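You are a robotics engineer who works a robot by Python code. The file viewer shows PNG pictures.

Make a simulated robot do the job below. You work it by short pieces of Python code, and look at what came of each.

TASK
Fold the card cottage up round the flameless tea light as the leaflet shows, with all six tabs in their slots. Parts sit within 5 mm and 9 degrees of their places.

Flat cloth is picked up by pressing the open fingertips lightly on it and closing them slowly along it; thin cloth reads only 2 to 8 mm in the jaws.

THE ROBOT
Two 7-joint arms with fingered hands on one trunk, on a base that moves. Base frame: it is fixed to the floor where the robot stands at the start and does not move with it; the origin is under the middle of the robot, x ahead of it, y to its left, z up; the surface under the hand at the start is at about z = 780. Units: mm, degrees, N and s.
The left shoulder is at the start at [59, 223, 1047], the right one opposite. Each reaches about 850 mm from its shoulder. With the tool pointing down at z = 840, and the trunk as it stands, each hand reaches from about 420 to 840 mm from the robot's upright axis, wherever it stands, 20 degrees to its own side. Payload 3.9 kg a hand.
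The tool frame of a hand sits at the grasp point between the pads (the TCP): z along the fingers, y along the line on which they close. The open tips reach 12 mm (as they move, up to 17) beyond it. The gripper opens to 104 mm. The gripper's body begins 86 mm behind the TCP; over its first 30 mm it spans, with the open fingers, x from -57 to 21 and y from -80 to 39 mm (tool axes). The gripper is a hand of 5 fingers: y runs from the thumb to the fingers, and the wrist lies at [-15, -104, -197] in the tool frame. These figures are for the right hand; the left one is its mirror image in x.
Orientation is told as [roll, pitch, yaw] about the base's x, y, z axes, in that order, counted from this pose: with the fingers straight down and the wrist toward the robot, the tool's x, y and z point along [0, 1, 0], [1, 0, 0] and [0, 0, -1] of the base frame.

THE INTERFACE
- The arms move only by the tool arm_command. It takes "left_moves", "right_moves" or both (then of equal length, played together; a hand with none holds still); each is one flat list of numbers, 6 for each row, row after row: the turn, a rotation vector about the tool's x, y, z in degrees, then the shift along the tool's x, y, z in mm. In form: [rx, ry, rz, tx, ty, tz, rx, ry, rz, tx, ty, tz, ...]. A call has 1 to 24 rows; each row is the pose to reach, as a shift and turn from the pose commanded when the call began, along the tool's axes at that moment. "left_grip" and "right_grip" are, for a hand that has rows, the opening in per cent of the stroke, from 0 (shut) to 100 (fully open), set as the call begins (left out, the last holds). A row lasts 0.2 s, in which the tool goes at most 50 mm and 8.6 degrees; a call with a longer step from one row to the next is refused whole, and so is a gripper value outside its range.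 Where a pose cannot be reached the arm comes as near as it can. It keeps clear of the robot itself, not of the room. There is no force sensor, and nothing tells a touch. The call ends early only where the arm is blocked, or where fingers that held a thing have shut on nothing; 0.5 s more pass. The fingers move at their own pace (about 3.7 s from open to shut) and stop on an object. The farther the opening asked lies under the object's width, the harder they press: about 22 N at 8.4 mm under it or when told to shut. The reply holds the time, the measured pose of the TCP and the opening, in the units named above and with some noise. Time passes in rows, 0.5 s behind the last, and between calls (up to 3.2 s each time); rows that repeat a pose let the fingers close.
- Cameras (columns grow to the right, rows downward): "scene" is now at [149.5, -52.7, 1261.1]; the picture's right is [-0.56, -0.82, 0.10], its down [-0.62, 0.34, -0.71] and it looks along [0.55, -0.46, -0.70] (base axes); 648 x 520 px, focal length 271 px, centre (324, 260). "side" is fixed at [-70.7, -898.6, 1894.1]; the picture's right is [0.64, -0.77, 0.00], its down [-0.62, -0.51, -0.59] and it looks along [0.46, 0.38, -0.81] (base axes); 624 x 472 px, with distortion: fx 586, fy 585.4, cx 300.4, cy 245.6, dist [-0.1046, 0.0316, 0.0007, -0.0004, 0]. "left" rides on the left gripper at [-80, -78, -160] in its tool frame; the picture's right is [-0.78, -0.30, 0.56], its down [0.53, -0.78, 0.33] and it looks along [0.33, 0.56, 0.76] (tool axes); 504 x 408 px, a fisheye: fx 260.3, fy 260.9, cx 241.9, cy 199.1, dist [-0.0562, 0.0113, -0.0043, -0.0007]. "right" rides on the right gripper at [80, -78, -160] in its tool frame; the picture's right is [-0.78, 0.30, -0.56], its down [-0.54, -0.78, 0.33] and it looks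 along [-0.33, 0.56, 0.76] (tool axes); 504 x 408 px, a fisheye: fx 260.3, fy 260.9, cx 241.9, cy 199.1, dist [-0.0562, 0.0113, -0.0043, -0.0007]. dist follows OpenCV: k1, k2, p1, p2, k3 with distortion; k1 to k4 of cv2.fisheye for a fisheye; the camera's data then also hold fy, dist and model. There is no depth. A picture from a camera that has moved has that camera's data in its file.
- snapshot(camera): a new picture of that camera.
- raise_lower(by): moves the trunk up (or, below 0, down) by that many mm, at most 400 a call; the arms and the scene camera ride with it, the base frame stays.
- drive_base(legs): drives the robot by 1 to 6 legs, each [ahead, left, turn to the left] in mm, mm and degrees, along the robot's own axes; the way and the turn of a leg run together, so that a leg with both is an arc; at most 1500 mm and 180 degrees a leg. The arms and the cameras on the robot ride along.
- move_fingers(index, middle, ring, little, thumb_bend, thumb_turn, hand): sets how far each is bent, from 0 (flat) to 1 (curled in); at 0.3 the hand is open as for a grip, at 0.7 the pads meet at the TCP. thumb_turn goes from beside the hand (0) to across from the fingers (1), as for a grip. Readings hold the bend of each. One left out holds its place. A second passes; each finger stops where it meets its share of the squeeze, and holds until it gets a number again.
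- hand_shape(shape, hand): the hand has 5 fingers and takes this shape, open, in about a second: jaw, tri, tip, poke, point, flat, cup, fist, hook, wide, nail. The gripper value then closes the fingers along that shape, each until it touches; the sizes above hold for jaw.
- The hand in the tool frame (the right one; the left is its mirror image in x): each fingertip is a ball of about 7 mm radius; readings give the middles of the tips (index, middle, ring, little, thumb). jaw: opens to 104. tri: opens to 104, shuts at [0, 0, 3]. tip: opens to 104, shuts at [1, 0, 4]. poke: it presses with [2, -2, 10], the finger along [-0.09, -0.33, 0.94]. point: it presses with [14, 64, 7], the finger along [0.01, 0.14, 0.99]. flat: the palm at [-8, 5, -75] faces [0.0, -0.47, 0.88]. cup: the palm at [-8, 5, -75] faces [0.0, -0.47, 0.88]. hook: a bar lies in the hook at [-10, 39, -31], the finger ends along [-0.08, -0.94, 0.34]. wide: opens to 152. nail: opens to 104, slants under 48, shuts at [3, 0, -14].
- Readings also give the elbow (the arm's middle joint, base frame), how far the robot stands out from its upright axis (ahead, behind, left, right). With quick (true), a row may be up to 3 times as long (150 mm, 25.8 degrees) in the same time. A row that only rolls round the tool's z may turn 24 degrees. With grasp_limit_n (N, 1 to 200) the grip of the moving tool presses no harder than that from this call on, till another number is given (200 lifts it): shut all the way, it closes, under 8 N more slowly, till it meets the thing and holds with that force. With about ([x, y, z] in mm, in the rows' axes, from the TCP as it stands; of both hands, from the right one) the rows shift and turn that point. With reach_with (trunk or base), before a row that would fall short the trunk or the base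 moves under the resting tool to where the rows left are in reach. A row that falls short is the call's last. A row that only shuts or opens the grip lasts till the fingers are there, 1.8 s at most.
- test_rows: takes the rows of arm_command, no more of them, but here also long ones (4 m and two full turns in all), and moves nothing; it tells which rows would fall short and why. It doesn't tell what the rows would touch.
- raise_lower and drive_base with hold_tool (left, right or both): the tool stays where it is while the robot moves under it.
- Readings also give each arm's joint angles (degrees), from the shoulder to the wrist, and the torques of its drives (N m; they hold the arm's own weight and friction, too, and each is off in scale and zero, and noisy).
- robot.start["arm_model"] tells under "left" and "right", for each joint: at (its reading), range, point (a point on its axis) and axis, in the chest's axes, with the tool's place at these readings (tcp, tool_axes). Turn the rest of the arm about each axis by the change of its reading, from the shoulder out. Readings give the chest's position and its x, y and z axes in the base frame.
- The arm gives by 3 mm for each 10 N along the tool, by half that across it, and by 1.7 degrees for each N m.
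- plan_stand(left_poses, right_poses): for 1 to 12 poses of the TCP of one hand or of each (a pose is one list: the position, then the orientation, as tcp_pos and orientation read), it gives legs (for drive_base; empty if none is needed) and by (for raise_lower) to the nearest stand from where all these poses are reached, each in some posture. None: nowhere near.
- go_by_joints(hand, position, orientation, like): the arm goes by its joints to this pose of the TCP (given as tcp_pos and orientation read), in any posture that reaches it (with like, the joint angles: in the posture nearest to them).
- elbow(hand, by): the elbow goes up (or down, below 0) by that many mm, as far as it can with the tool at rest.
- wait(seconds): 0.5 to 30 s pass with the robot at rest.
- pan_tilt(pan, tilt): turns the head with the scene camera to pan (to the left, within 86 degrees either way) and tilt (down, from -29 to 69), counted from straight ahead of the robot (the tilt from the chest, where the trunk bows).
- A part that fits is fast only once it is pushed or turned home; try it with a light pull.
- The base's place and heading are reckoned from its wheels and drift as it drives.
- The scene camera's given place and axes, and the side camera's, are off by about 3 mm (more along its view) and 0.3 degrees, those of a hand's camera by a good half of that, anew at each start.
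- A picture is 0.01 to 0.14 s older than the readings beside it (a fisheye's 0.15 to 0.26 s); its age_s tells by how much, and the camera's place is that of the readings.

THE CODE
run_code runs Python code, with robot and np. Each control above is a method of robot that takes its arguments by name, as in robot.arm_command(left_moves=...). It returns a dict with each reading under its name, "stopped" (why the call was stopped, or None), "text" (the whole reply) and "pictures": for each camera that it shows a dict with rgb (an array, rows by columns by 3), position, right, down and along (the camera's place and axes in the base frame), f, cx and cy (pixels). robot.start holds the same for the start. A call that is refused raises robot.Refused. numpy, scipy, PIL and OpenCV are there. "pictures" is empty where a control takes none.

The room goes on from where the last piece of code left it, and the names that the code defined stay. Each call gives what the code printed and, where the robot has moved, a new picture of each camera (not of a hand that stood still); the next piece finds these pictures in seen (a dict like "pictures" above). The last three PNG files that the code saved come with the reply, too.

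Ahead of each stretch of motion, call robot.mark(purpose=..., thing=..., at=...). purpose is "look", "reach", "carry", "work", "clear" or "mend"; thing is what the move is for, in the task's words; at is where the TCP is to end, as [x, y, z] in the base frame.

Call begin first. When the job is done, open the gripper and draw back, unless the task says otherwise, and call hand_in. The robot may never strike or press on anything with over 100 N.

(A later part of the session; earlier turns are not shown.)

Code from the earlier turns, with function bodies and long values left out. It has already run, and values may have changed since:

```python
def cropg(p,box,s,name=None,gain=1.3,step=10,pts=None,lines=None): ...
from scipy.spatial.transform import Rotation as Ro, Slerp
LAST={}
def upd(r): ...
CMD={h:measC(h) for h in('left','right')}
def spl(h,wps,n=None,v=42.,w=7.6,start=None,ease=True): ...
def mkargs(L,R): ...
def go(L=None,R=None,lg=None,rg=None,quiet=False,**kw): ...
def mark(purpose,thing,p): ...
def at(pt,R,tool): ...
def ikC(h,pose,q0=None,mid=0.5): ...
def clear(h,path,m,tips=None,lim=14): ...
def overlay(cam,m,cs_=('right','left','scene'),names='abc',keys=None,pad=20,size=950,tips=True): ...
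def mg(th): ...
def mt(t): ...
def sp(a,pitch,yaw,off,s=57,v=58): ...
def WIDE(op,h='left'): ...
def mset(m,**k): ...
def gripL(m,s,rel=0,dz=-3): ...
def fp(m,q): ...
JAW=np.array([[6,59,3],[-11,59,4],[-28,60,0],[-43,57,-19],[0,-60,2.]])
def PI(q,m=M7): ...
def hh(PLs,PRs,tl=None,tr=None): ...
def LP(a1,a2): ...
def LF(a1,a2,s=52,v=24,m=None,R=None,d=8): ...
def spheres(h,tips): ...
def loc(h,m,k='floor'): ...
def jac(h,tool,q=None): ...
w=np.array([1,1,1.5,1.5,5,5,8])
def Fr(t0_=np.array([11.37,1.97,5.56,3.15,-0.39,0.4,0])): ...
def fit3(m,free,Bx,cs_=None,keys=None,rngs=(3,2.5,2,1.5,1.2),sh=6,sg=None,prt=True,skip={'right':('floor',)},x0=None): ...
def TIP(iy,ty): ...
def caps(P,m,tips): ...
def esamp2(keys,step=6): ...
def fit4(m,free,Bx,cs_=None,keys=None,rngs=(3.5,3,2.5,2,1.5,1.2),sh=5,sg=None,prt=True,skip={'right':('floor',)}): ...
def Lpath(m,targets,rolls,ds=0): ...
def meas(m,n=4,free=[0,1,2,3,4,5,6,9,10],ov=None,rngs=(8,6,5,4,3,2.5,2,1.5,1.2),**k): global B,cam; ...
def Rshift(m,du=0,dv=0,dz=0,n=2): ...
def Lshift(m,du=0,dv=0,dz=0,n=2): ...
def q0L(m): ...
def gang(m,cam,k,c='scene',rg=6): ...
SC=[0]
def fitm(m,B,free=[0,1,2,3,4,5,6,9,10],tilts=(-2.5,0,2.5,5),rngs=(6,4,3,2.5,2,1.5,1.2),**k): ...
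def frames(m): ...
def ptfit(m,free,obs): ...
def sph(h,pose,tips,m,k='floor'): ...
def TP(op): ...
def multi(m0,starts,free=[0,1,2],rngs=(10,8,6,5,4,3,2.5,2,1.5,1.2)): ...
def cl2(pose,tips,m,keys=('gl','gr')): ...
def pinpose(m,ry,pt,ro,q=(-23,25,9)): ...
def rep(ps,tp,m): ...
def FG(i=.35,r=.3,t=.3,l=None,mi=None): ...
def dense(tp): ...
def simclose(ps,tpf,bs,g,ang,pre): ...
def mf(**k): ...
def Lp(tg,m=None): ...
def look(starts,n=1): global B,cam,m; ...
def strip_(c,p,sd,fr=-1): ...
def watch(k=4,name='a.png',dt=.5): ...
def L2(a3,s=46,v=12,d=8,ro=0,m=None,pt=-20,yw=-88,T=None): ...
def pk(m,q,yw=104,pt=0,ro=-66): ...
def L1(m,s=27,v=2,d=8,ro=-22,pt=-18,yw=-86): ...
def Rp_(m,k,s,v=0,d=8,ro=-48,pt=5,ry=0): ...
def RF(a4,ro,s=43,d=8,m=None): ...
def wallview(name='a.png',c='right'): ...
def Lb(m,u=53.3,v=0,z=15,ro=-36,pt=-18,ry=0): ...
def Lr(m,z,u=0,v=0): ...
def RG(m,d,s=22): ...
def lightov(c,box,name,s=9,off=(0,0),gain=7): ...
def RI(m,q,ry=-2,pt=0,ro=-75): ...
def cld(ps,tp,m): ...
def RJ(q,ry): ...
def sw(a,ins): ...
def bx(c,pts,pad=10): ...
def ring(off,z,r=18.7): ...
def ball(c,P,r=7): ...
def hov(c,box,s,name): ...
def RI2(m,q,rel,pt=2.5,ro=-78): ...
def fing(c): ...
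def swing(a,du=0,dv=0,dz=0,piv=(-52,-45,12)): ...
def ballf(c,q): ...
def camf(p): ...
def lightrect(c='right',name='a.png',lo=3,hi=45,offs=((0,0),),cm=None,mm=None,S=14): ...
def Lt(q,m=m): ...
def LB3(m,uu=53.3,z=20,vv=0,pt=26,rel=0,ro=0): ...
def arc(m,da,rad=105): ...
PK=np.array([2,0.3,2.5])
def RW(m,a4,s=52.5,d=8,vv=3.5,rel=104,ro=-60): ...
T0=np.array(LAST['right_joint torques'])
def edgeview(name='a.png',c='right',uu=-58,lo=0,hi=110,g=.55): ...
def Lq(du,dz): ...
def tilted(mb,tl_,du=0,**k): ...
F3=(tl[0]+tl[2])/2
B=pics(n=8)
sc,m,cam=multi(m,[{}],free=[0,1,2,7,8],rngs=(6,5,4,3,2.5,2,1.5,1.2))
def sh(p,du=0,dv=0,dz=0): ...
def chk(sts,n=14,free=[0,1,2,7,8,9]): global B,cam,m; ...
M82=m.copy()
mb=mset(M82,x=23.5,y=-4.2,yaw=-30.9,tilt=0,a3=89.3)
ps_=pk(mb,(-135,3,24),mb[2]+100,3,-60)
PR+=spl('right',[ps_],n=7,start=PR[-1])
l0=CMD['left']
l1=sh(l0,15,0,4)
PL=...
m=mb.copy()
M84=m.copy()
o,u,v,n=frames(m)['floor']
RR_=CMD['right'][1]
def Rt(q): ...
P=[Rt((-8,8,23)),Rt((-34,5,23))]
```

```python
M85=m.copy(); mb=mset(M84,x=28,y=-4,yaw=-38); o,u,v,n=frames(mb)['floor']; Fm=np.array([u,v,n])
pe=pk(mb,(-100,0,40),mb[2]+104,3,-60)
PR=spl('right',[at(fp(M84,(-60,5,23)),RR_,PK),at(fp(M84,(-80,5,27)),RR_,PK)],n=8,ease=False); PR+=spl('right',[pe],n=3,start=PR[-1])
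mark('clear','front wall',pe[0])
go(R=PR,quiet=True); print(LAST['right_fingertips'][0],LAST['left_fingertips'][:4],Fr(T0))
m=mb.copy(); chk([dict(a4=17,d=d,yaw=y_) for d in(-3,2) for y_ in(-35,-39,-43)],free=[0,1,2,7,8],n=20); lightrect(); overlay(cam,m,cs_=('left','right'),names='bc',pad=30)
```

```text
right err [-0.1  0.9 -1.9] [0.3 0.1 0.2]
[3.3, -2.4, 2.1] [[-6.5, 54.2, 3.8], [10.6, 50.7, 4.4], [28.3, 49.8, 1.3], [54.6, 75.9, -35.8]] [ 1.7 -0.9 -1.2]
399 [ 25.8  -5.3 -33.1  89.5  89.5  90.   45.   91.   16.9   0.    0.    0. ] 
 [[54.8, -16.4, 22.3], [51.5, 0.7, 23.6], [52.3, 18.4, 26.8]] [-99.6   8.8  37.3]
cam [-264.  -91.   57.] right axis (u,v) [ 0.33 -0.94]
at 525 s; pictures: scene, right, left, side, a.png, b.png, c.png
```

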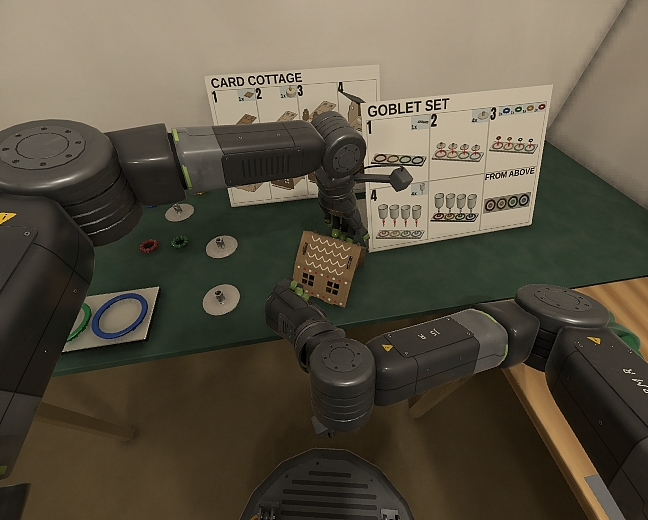

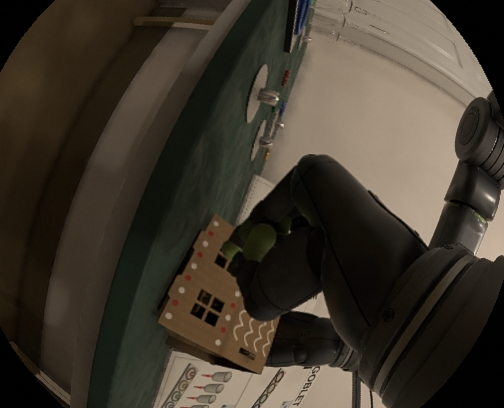

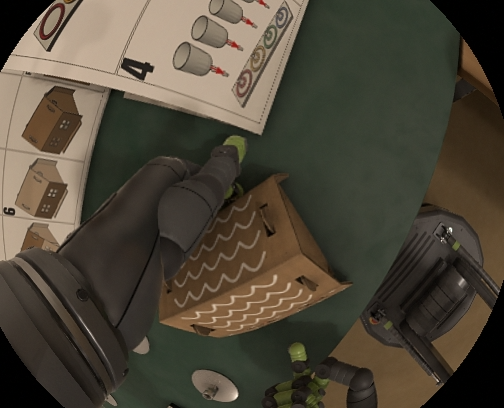

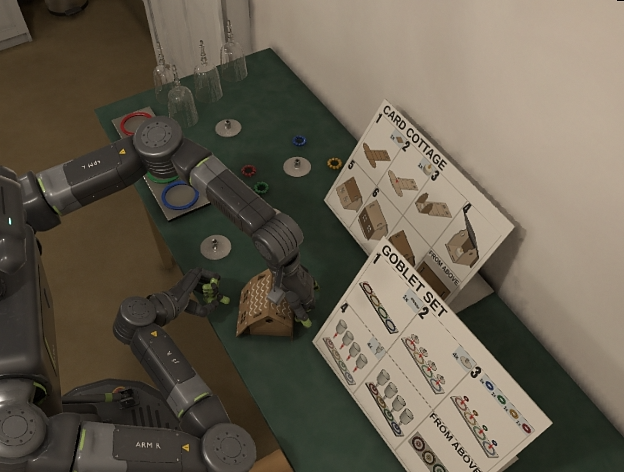

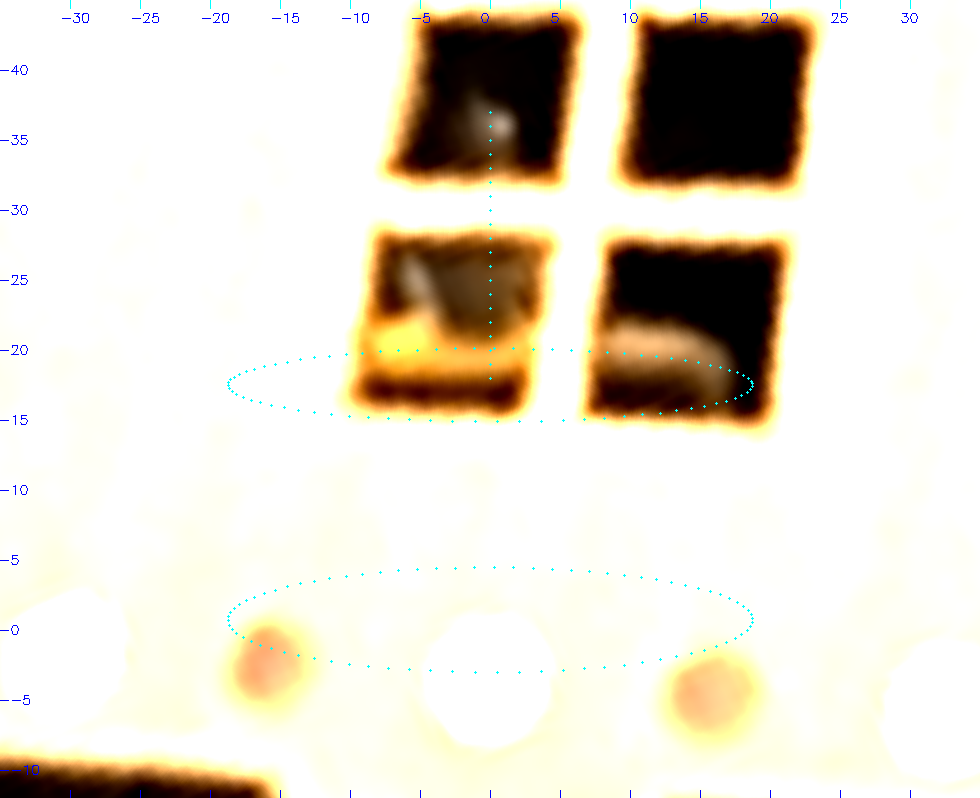

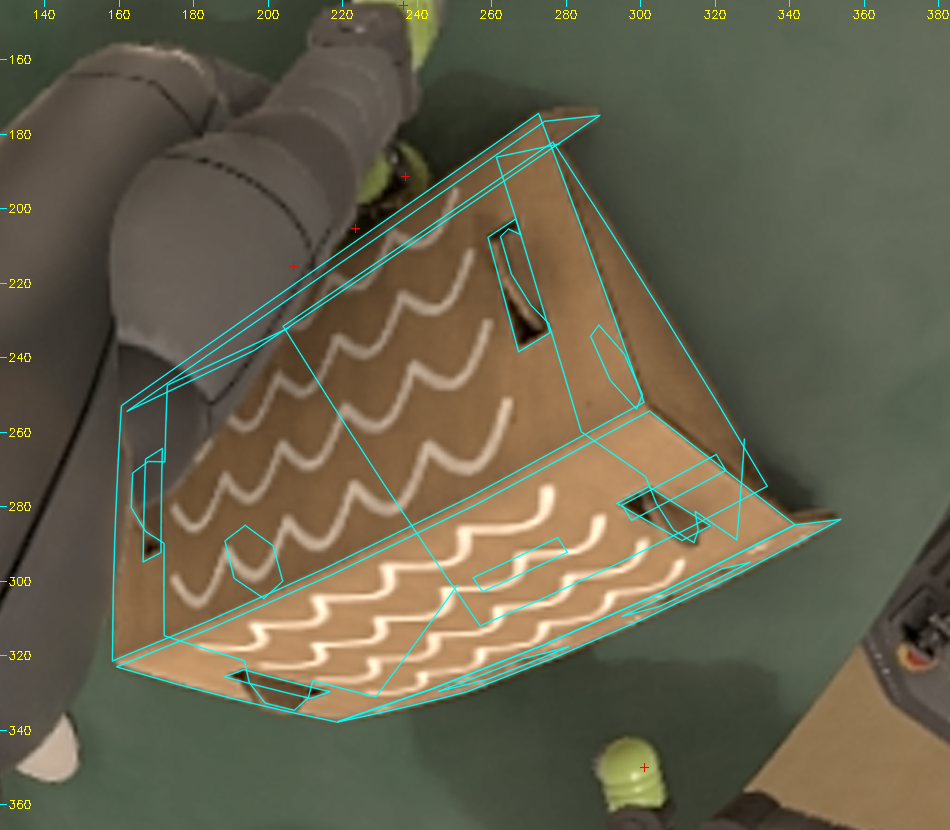

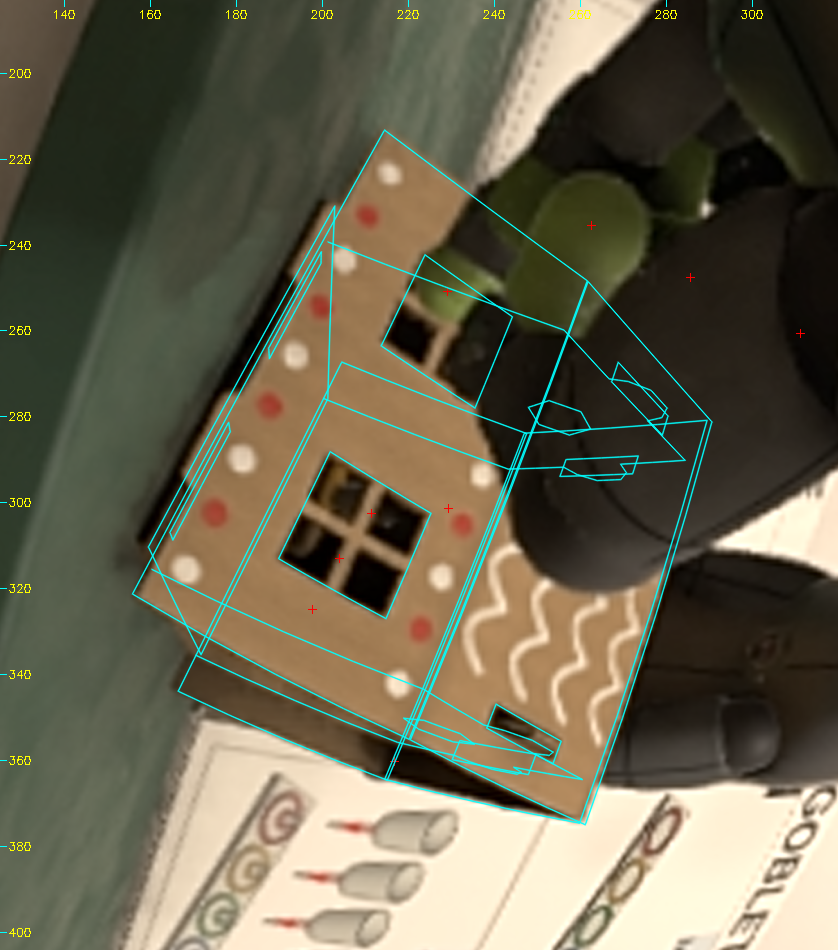

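```python
M86=m.copy(); V5=(cam,m.copy()); LO=(8,4); o,u,v,n=frames(m)['floor']; Fm=np.array([u,v,n])
import inspect
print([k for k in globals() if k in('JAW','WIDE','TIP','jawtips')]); 
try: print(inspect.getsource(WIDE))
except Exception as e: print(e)
print(JAW)
def LH(m,s=37,vv=53.5,d=8,hook=0,tw=8,tp=np.array([11,32,10.])):
    o2,u2,v2,n2=frames(m)['r2']; _,_,vf,_=frames(m)['floor']
    y=n2; z=-vf; x=np.cross(y,z); R_=np.array([x,y,z]).T@Ro.from_euler('xy',[hook,-tw],degrees=True).as_matrix()
    return at(o2+s*u2+vv*vf+d*n2,R_,tp)
tl5=np.array([[-6,32,10],[11,32,10],[27.5,33,6],[42.5,33,-11],[0,-33,8.]])
p=LH(m); print(((p[0]+tl5@p[1].T-o)@Fm.T).round(0)); qq,e,el=ikC('left',p); print(qq.round(0),e,el.round(0)[3:]); clear('left',[p],m,tl5,15)
pr=pk(m,(-2,40,114),m[2]+97,3,-24); qq,e,el=ikC('right',pr); print(qq.round(0),e,el.round(0)[3:]); clear('right',[pr],m,None,25); hh([p],[pr],tl5)
print(((frames(m)['r2'][0]-o)@Fm.T).round(1))
```

```text
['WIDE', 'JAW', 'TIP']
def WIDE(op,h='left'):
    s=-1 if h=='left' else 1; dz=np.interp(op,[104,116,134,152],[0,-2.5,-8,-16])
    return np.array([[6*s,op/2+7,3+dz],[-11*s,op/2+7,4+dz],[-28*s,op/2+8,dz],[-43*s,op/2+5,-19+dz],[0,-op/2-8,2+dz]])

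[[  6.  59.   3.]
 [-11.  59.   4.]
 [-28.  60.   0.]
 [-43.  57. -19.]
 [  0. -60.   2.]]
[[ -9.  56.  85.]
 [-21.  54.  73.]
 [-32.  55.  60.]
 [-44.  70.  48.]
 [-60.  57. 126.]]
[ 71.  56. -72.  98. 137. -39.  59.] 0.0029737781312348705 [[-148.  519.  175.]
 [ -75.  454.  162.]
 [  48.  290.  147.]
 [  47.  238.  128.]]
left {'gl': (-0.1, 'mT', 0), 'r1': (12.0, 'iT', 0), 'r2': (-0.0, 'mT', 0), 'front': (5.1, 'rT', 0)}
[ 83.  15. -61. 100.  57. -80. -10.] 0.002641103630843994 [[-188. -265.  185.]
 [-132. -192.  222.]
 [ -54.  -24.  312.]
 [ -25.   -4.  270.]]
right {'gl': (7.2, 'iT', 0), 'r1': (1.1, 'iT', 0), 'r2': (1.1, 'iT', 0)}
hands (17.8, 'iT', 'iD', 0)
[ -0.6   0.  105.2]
at 525 s; pictures: none, as the robot has not moved
```

```python
pre=LH(m,vv=92,d=14)
l0=CMD['left']; Rm=Slerp([0,1],Ro.from_matrix([l0[1],pre[1]]))
w1=sh(l0,12,0,4); w2=at(fp(m,(72,15,105)),Rm(0.05).as_matrix(),F3); w3=at(fp(m,(50,95,125)),Rm(0.45).as_matrix(),F3)
PL=spl('left',[w1,w2,w3]); clear('left',PL[1:],m)
mark('reach','roof',w3[0])
go(L=PL,quiet=True)
upd(robot.hand_shape(shape='jaw',hand='left')); print(LAST['left_fingertips'])
w4=at(fp(m,(10,125,80)),Rm(0.85).as_matrix(),F3)
PL=spl('left',[w4,pre],n=11); prp=pk(m,(-3,38,128),m[2]+97,3,-24)
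PR=spl('right',[pk(m,(-85,14,105),m[2]+98,3,-48),pk(m,(-35,28,138),m[2]+97,3,-32),prp],n=11)
JL=np.array(JAW)*[-1,1,1]
clear('left',PL[:8],m,JL); clear('left',PL,m,tl5); clear('left',PL,m); clear('right',PR,m); hh(PL,PR,JL); hh(PL,PR,tl5)
print(robot.test_rows(**mkargs(PL,PR))['text'][:200])
```

```text
left {}
left err [-2.7  0.4 -1.8] [ 0.4  0.  -0.3]
[[-6.7, 54.7, 3.8], [10.9, 58.5, 3.6], [27.8, 59.1, 0.2], [44.6, 59.9, -20.3], [-7.1, -54.8, 2.6]]
left {}
left {}
left {}
right {}
hands (40.1, 't1.0', 'iP', 8)
hands (31.3, 't1.0', 'iP', 9)
every row is in reach
left fingertips at the last pose, as now bent (base frame): [[465.0, -401.0, 844.0], [458.0, -395.0, 829.0], [452.0, -385.0, 816.0], [459.0, -363.0, 801.0], [419.0, -338.0, 921.0
at 529 s; pictures: scene, left, side
```

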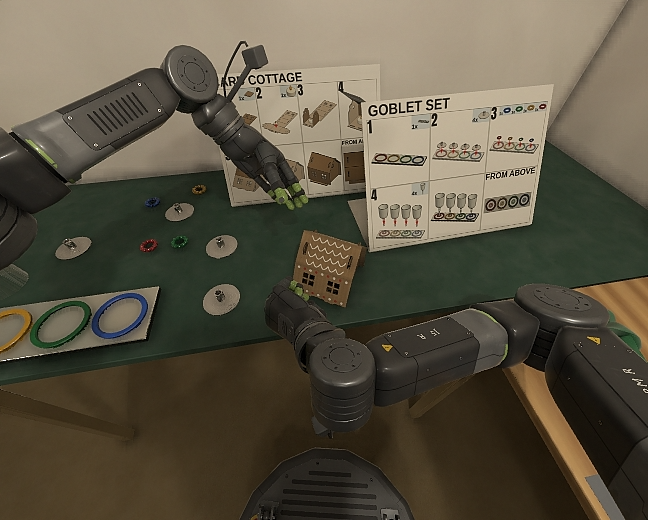

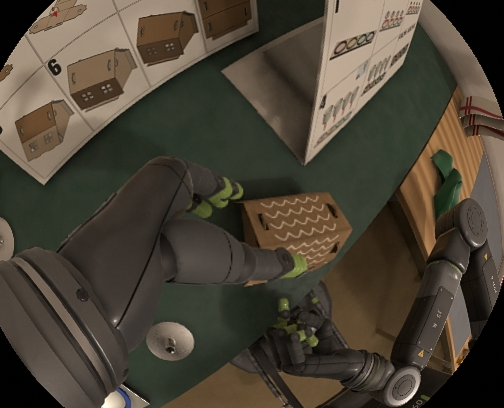

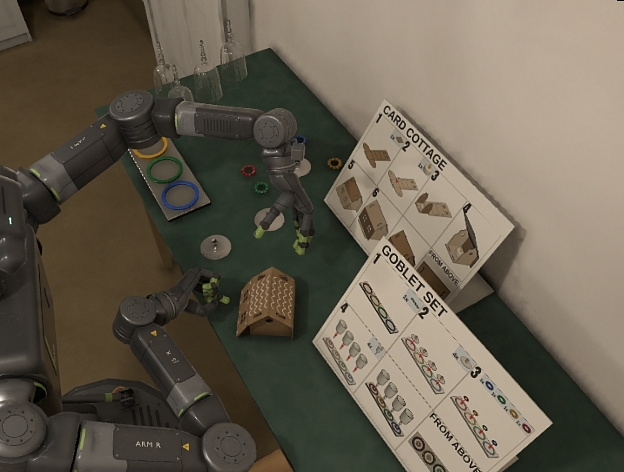

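```python
mark('reach','roof',pre[0])
go(L=PL,R=PR,lg=48,quiet=True); print(LAST['left_fingertips'],LAST['right_fingertips'][0],LAST['right_joint angles'],LAST['left_joint angles'])
chk([{}],free=[0,1,2,7,8],n=20); print(loc('left',m)); overlay(cam,m,cs_=('left','right'),names='bc',pad=30)
P_=[fp(m,(u_,v_,z)) for u_ in(-25,25) for v_ in(-25,25) for z in(0,38)]
lightov(c='left',box=bx('left',P_,8),name='a.png',s=14,gain=5)
```

```text
left err [-0.4  0.7 -1.9] [ 0.5 -0.3 -0.1]
right err [ 1.2  0.3 -0.7] [ 0.1 -0.   0. ]
[[-6.2, 32.3, 4.7], [11.6, 32.6, 4.2], [28.5, 33.2, -0.4], [43.0, 35.2, -11.9], [0.3, -31.2, 3.3]] [3.3, -2.4, 2.1] [83.8, 14.4, -59.5, 99.9, 57.4, -82.2, -11.0] [75.2, 57.3, -77.4, 91.8, 145.5, -44.0, 50.2]
415 [ 24.6  -6.9 -33.1  89.5  89.5  90.   45.   90.9  17.7   0.    0.    0. ] 
 [[-5.3, 102.1, 78.5], [-17.4, 100.3, 65.6], [-29.0, 102.7, 52.7]] [ -3.1  38.  127.3]
[[ -5.3 102.1  78.5]
 [-17.4 100.3  65.6]
 [-29.  102.7  52.7]
 [-38.7 112.2  39.9]
 [-55.6 102.3 117.9]]
at 533 s; pictures: scene, right, left, side, b.png, c.png, a.png
```

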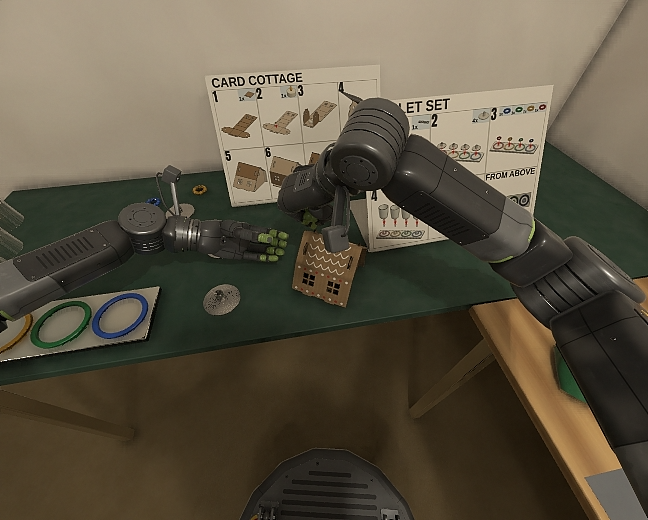

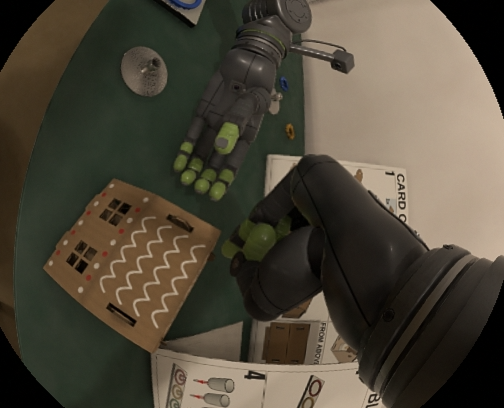

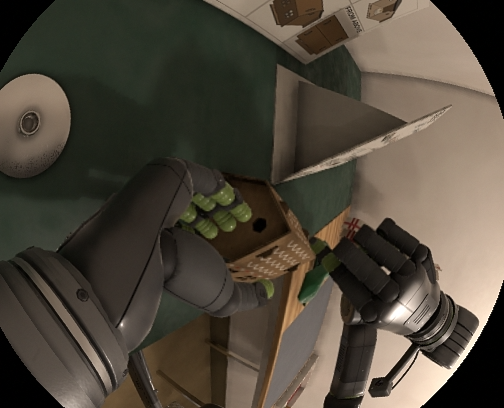

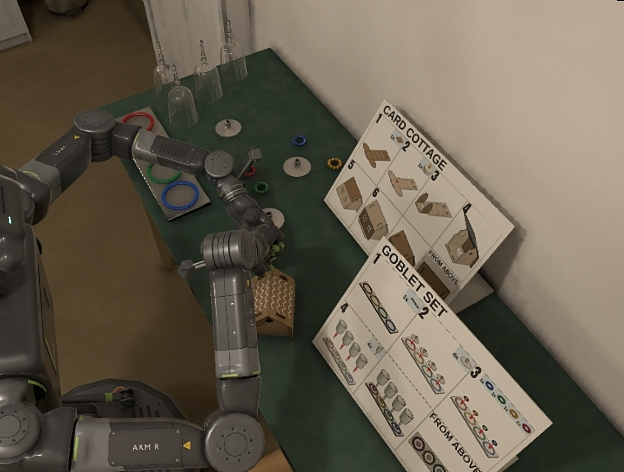

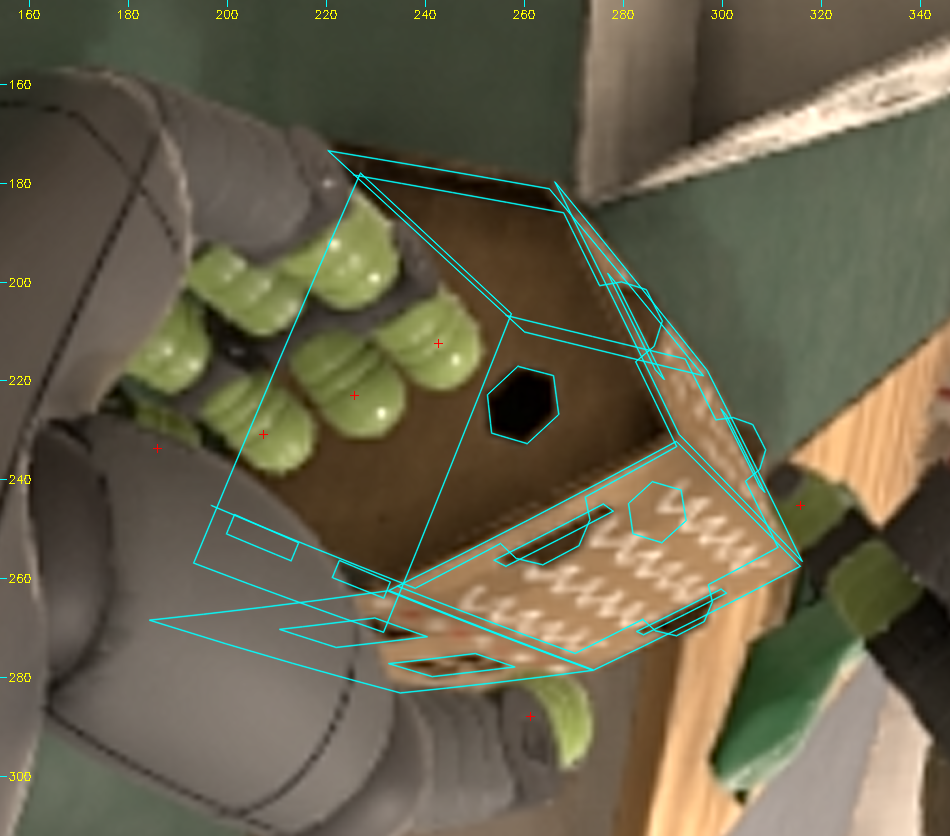

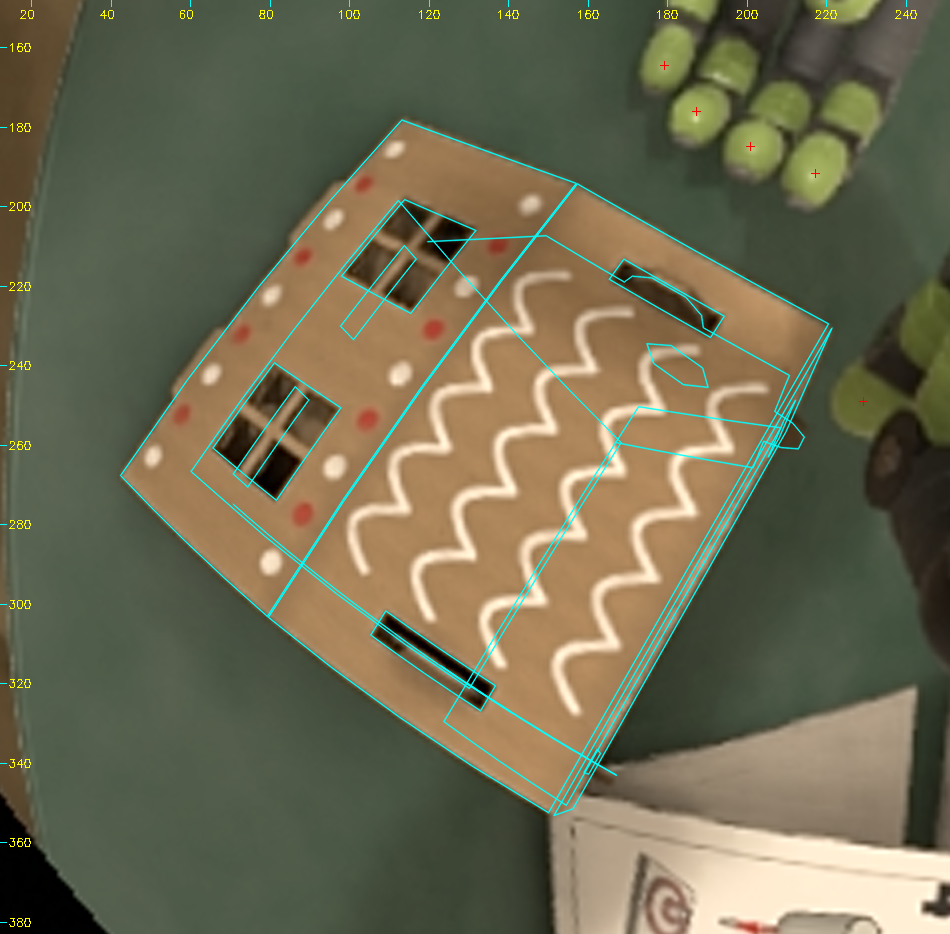

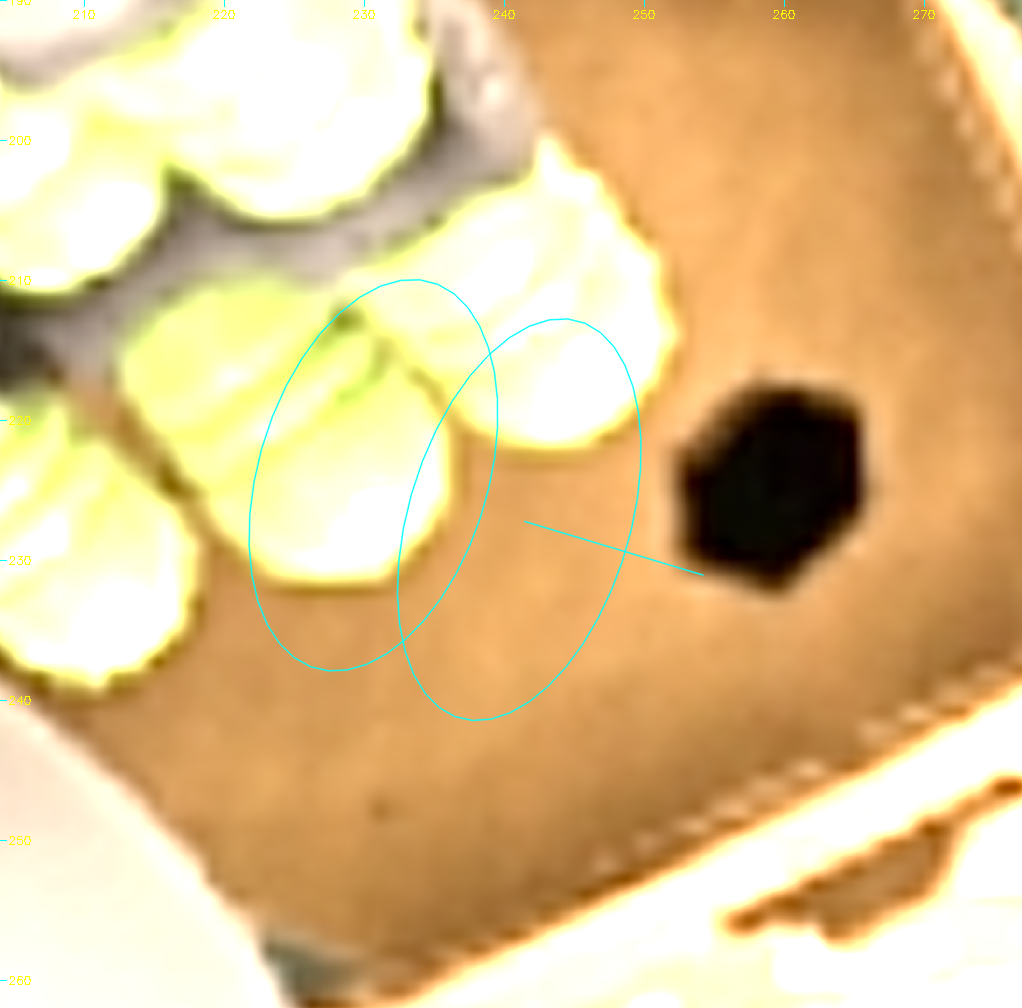

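```python
M87=m.copy(); o,u,v,n=frames(m)['floor']; Fm=np.array([u,v,n]); TM=np.array([11.5,32.6,3.6]); T0=np.array(LAST['right_joint torques']); TL0=np.array(LAST['left_joint torques'])
ph=LH(m,36,53.5,11,hook=8,tw=8,tp=TM)
PL=spl('left',[LH(m,36,72,14,hook=6,tp=TM),ph],n=8); clear('left',PL,m)
r0=CMD['right']; PR=spl('right',[sh(r0,2,0,-11),sh(r0,2.5,0,-21)],n=6); PR+=[PR[-1]]*2; hh(PL,PR)
mark('reach','roof',ph[0])
go(L=PL,R=PR,quiet=True); print(LAST['left_fingertips'],LAST['right_fingertips'][0],Fr(T0))
chk([{}],free=[0,1,2,7,8],n=14); print(loc('left',m,'r2')); overlay(cam,m,cs_=('left','right'),names='bc',pad=30)
lightov(c='left',box=bx('left',P_,8),name='a.png',s=14,gain=6)
```

```text
left {'gl': (-0.7, 'mT', 7), 'r1': (10.1, 'iT', 6), 'r2': (2.5, 'iT', 7), 'front': (6.5, 'lT', 7)}
hands (11.3, 'iT', 'iD', 7)
left err [ 0.1  0.5 -2. ] [ 0.2 -0.3 -0. ]
right err [1.5 2.5 6.3] [ 0.2 -0.5  0.4]
[[-6.2, 32.3, 4.7], [11.1, 31.2, 2.9], [28.5, 33.2, -0.4], [43.0, 35.2, -11.9], [0.3, -31.2, 3.3]] [3.6, -3.5, 1.5] [-2.1 -0.7 12.3]
356 [ 24.2  -7.3 -33.1  89.5  89.5  90.   45.   91.2  17.4   0.    0.    0. ] 
 [[-6.0, 56.1, 82.7], [-18.6, 55.6, 70.8], [-29.1, 56.2, 56.4]] [ -1.8  39.4 113.7]
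[[ 19.9  56.1  11.7]
 [ 37.3  55.6  10.8]
 [ 55.   56.2  13.2]
 [ 70.9  65.2  16.7]
 [ 27.6  65.  -51. ]]
at 535 s; pictures: scene, right, left, side, b.png, c.png, a.png
```

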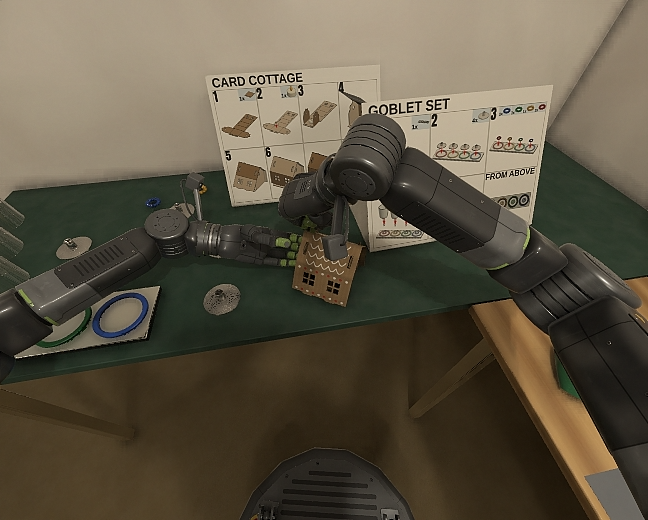

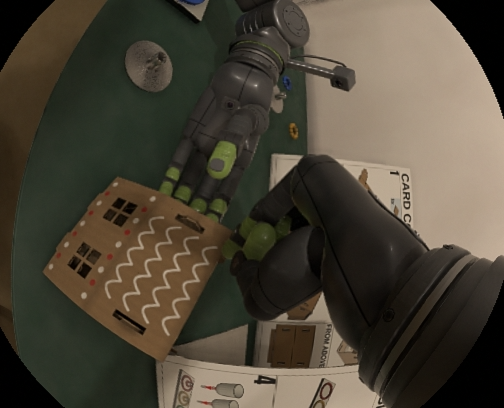

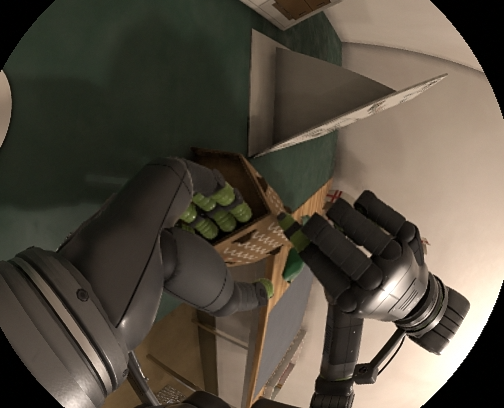

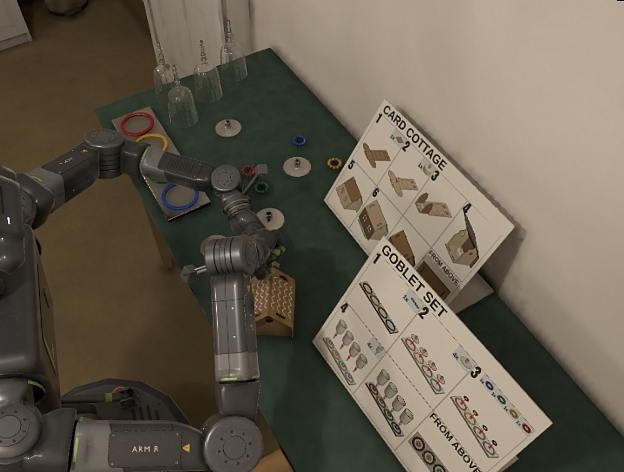

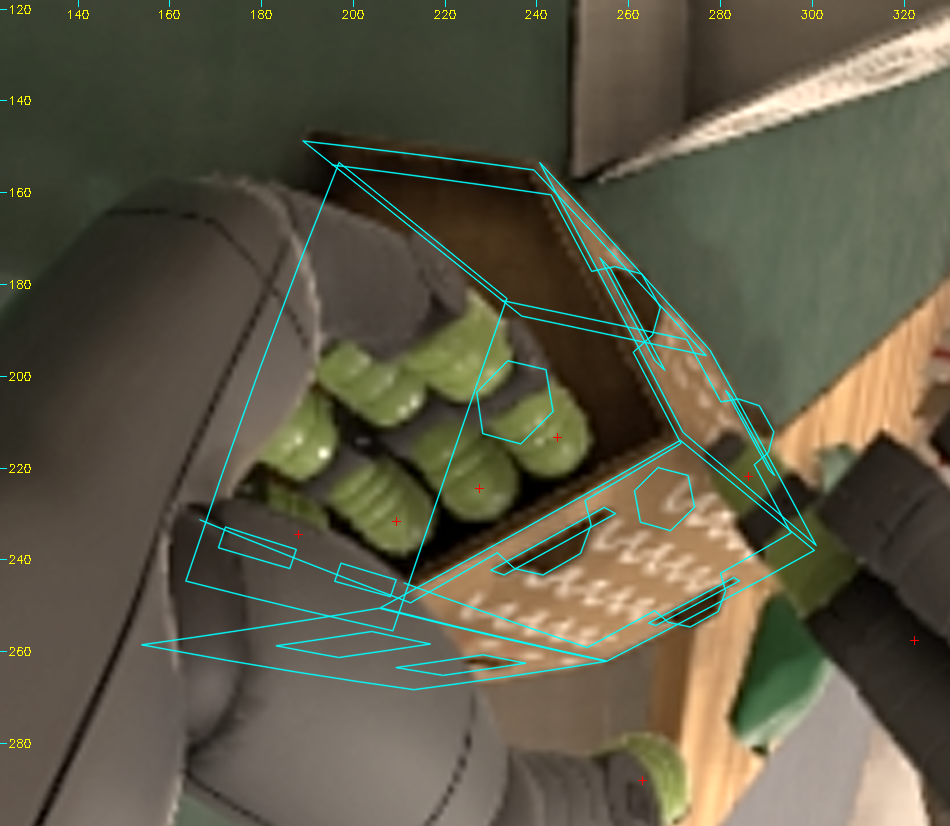

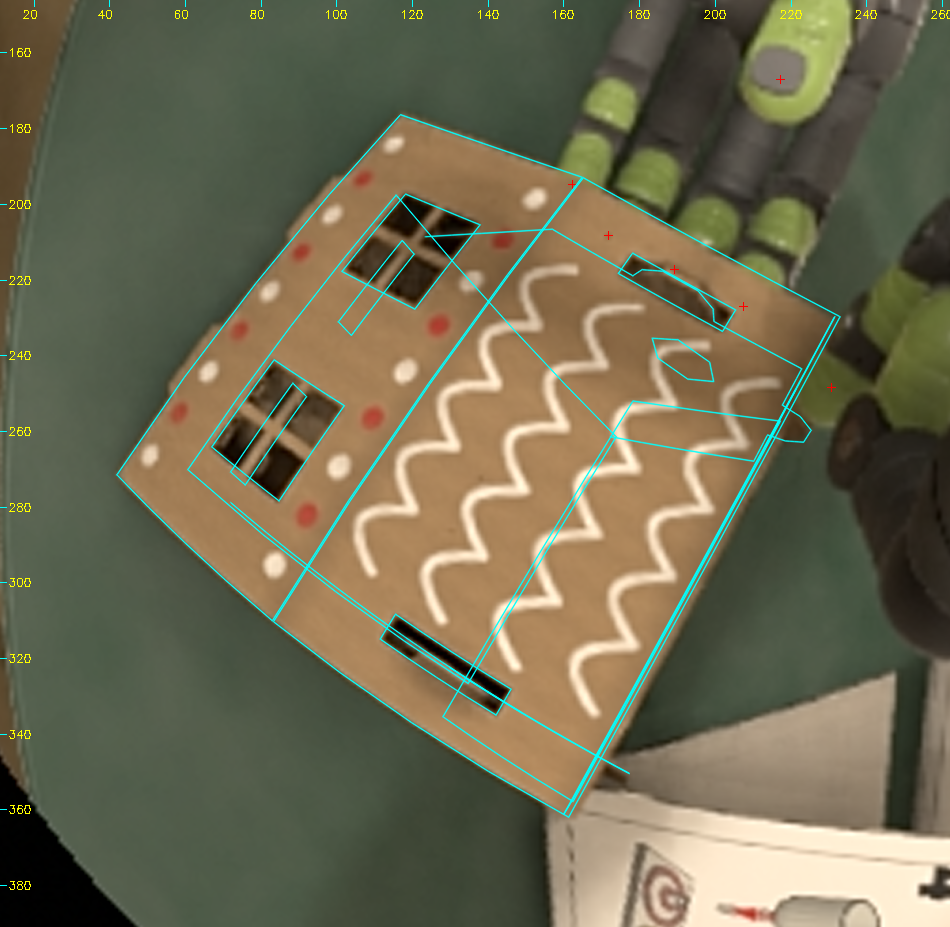

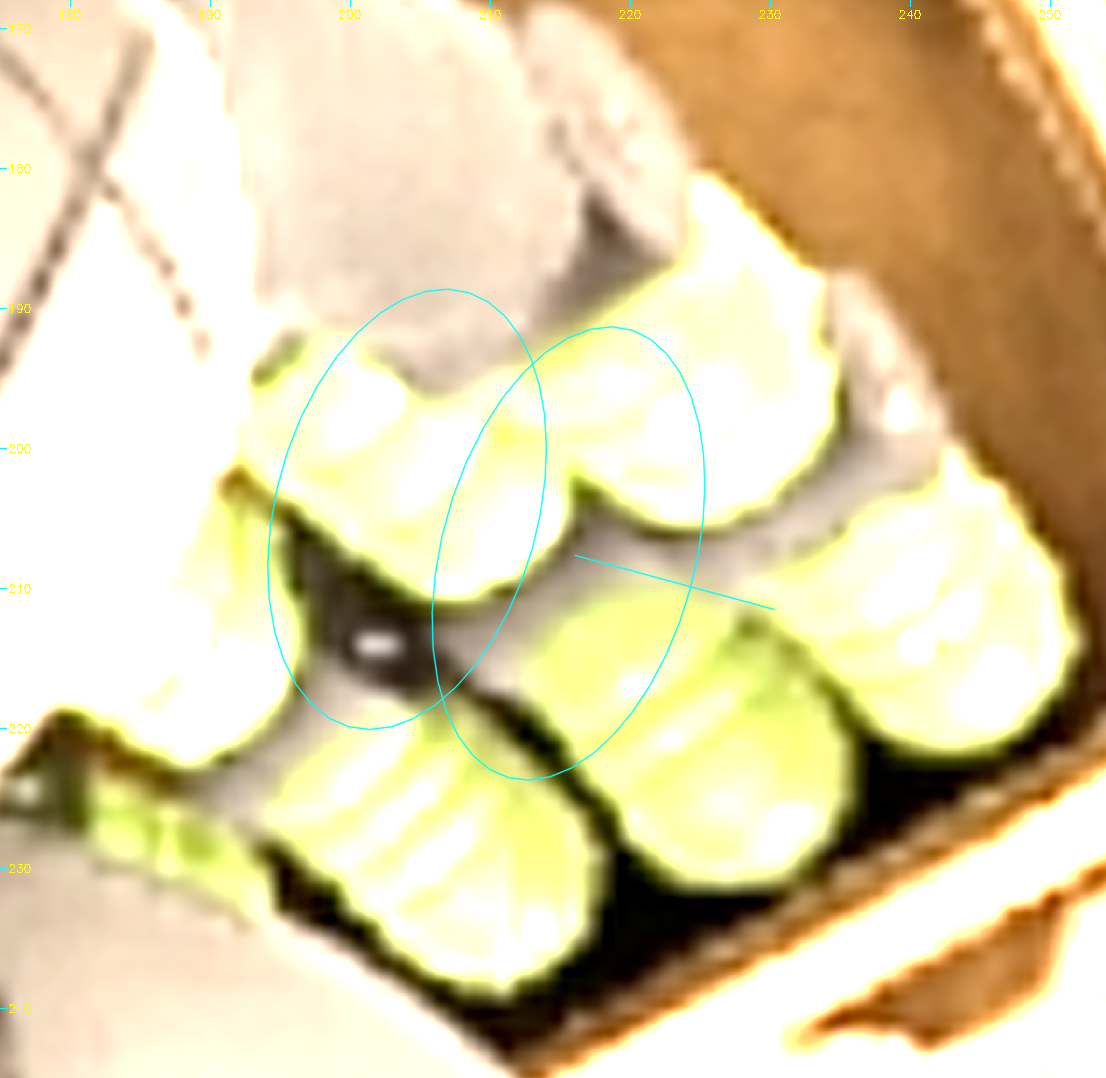

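```python
M88=m.copy(); o2,u2,v2,n2=frames(m)['r2']
def pull(dn,dv=0,rot=0,n_=4):
    p,R_=CMD['left']; c=p+R_@TM; Rr=Ro.from_rotvec(np.radians(rot)*np.cross(u2,-n2)).as_matrix()
    return spl('left',[at(c-dn*n2-dv*v,Rr@R_,TM)],n=n_)
def Fl():
    J=jac('left',TM); return np.linalg.lstsq(J*w[:,None],-(np.array(LAST['left_joint torques'])-TL0)*w,rcond=None)[0].round(1)
P=pull(3,2.8,3,2); CM0=CMD['left']; CMD['left']=P[-1]; P+=pull(9,1.8,1,4); CMD['left']=CM0
mark('work','roof',P[-1][0])
go(L=P,quiet=True); print(LAST['left_fingertips'][:3],LAST['right_fingertips'][0],Fr(T0))
try: print(Fl())
except Exception as e: print(e)
chk([{},dict(a3=87)],free=[0,1,2,7,8,9],n=14); print(loc('left',m,'r2')[:3]); overlay(cam,m,cs_=('left','right'),names='bc',pad=30)
```

```text
left err [ 2.1  1.8 -5.8] [ 0.5 -0.5  0.1]
[[-5.9, 34.4, 4.2], [11.5, 34.8, 4.7], [28.2, 35.0, 0.9]] [3.6, -3.5, 1.5] [-5.6 -2.9 12.5]
[ 5.9  0.8 -6.6]
257 [ 30.3  -6.8 -27.1  89.5  89.5  90.   45.   86.4  19.1   0.3   0.    0. ] 
 [[-10.5, 51.6, 84.3], [-23.3, 50.1, 72.6], [-35.4, 52.8, 60.7]] [ -2.4  35.1 113.5]
[[21.3 51.6  9.2]
 [38.6 50.1  9.5]
 [55.5 52.8 10.5]]
at 537 s; pictures: scene, left, side, b.png, c.png
```

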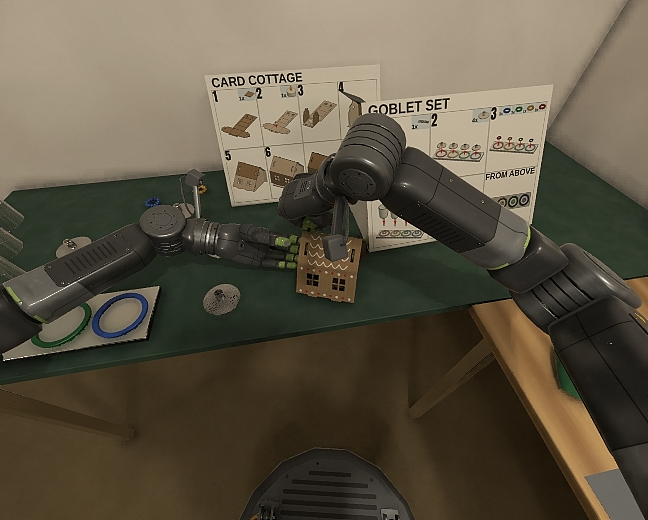

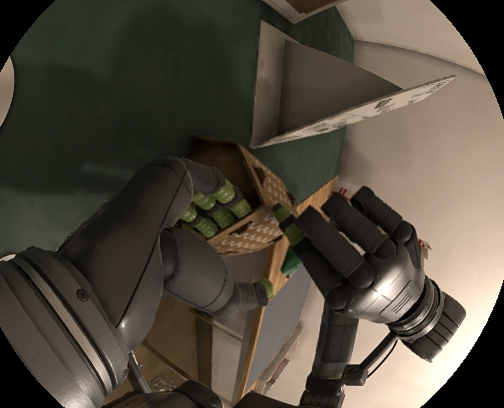

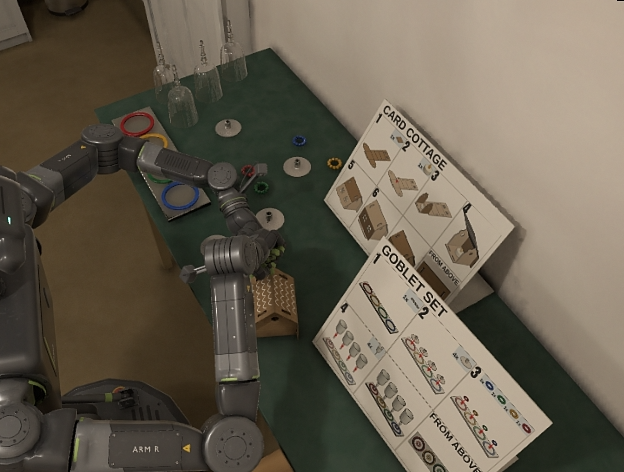

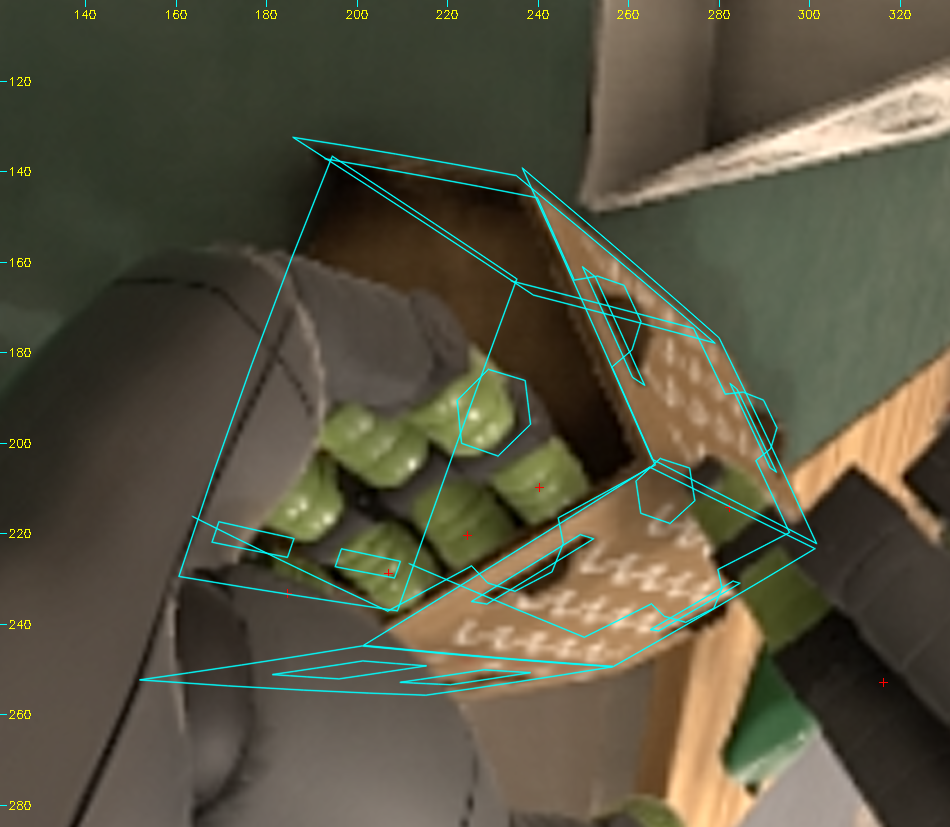

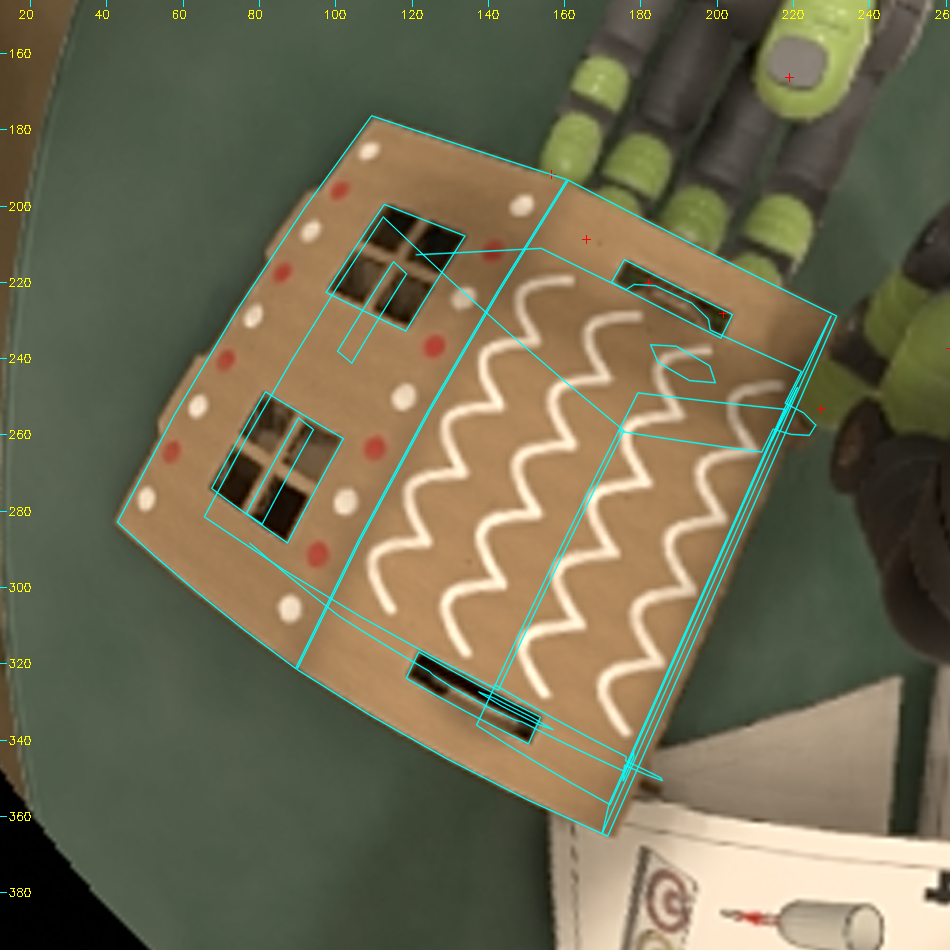

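```python
res=[]
for a3 in(91,88.5,86):
  for dx,dy in((0,0),(-2,-2),(-1,-4)):
    for tl_ in(0.2,-1.5):
      mm,cc=fit4(mset(m,x=29.5+dx,y=-7+dy,a3=a3,a4=108-a3-1,tilt=tl_),[0,1,2,7,8,9],B,rngs=(5,4,3,2.5,2,1.5,1.2),prt=False); res.append((SC[0],mm,cc))
res.sort(key=lambda r:-r[0])
for r in res[:8]: print(round(r[0]),r[1].round(1))
sc,m,cam=res[0]; print(loc('left',m,'r2')[:3]); overlay(cam,m,cs_=('left','side'),names='bc',pad=20)
cropg(cam['left'],(195,140,315,262),8,name='a.png',gain=2,step=10)
```

```text
268 [ 30.9  -7.3 -26.9  89.5  89.5  90.   45.   86.4  18.5   0.6   0.    0. ]
267 [ 30.8  -7.3 -27.   89.5  89.5  90.   45.   86.4  18.5   0.6   0.    0. ]
267 [ 30.8  -7.3 -26.9  89.5  89.5  90.   45.   86.3  18.6   0.6   0.    0. ]
267 [ 30.9  -7.3 -27.   89.5  89.5  90.   45.   86.3  18.7   0.5   0.    0. ]
266 [ 30.8  -7.3 -27.   89.5  89.5  90.   45.   86.3  18.7   0.5   0.    0. ]
266 [ 30.8  -7.3 -27.   89.5  89.5  90.   45.   86.3  18.7   0.5   0.    0. ]
265 [ 30.9  -7.4 -27.   89.5  89.5  90.   45.   86.4  18.6   0.6   0.    0. ]
265 [ 30.8  -7.4 -27.   89.5  89.5  90.   45.   86.4  18.6   0.6   0.    0. ]
[[21.6 51.8  9.2]
 [38.9 50.3  9.4]
 [55.8 53.1 10.3]]
at 537 s; pictures: b.png, c.png, a.png
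```

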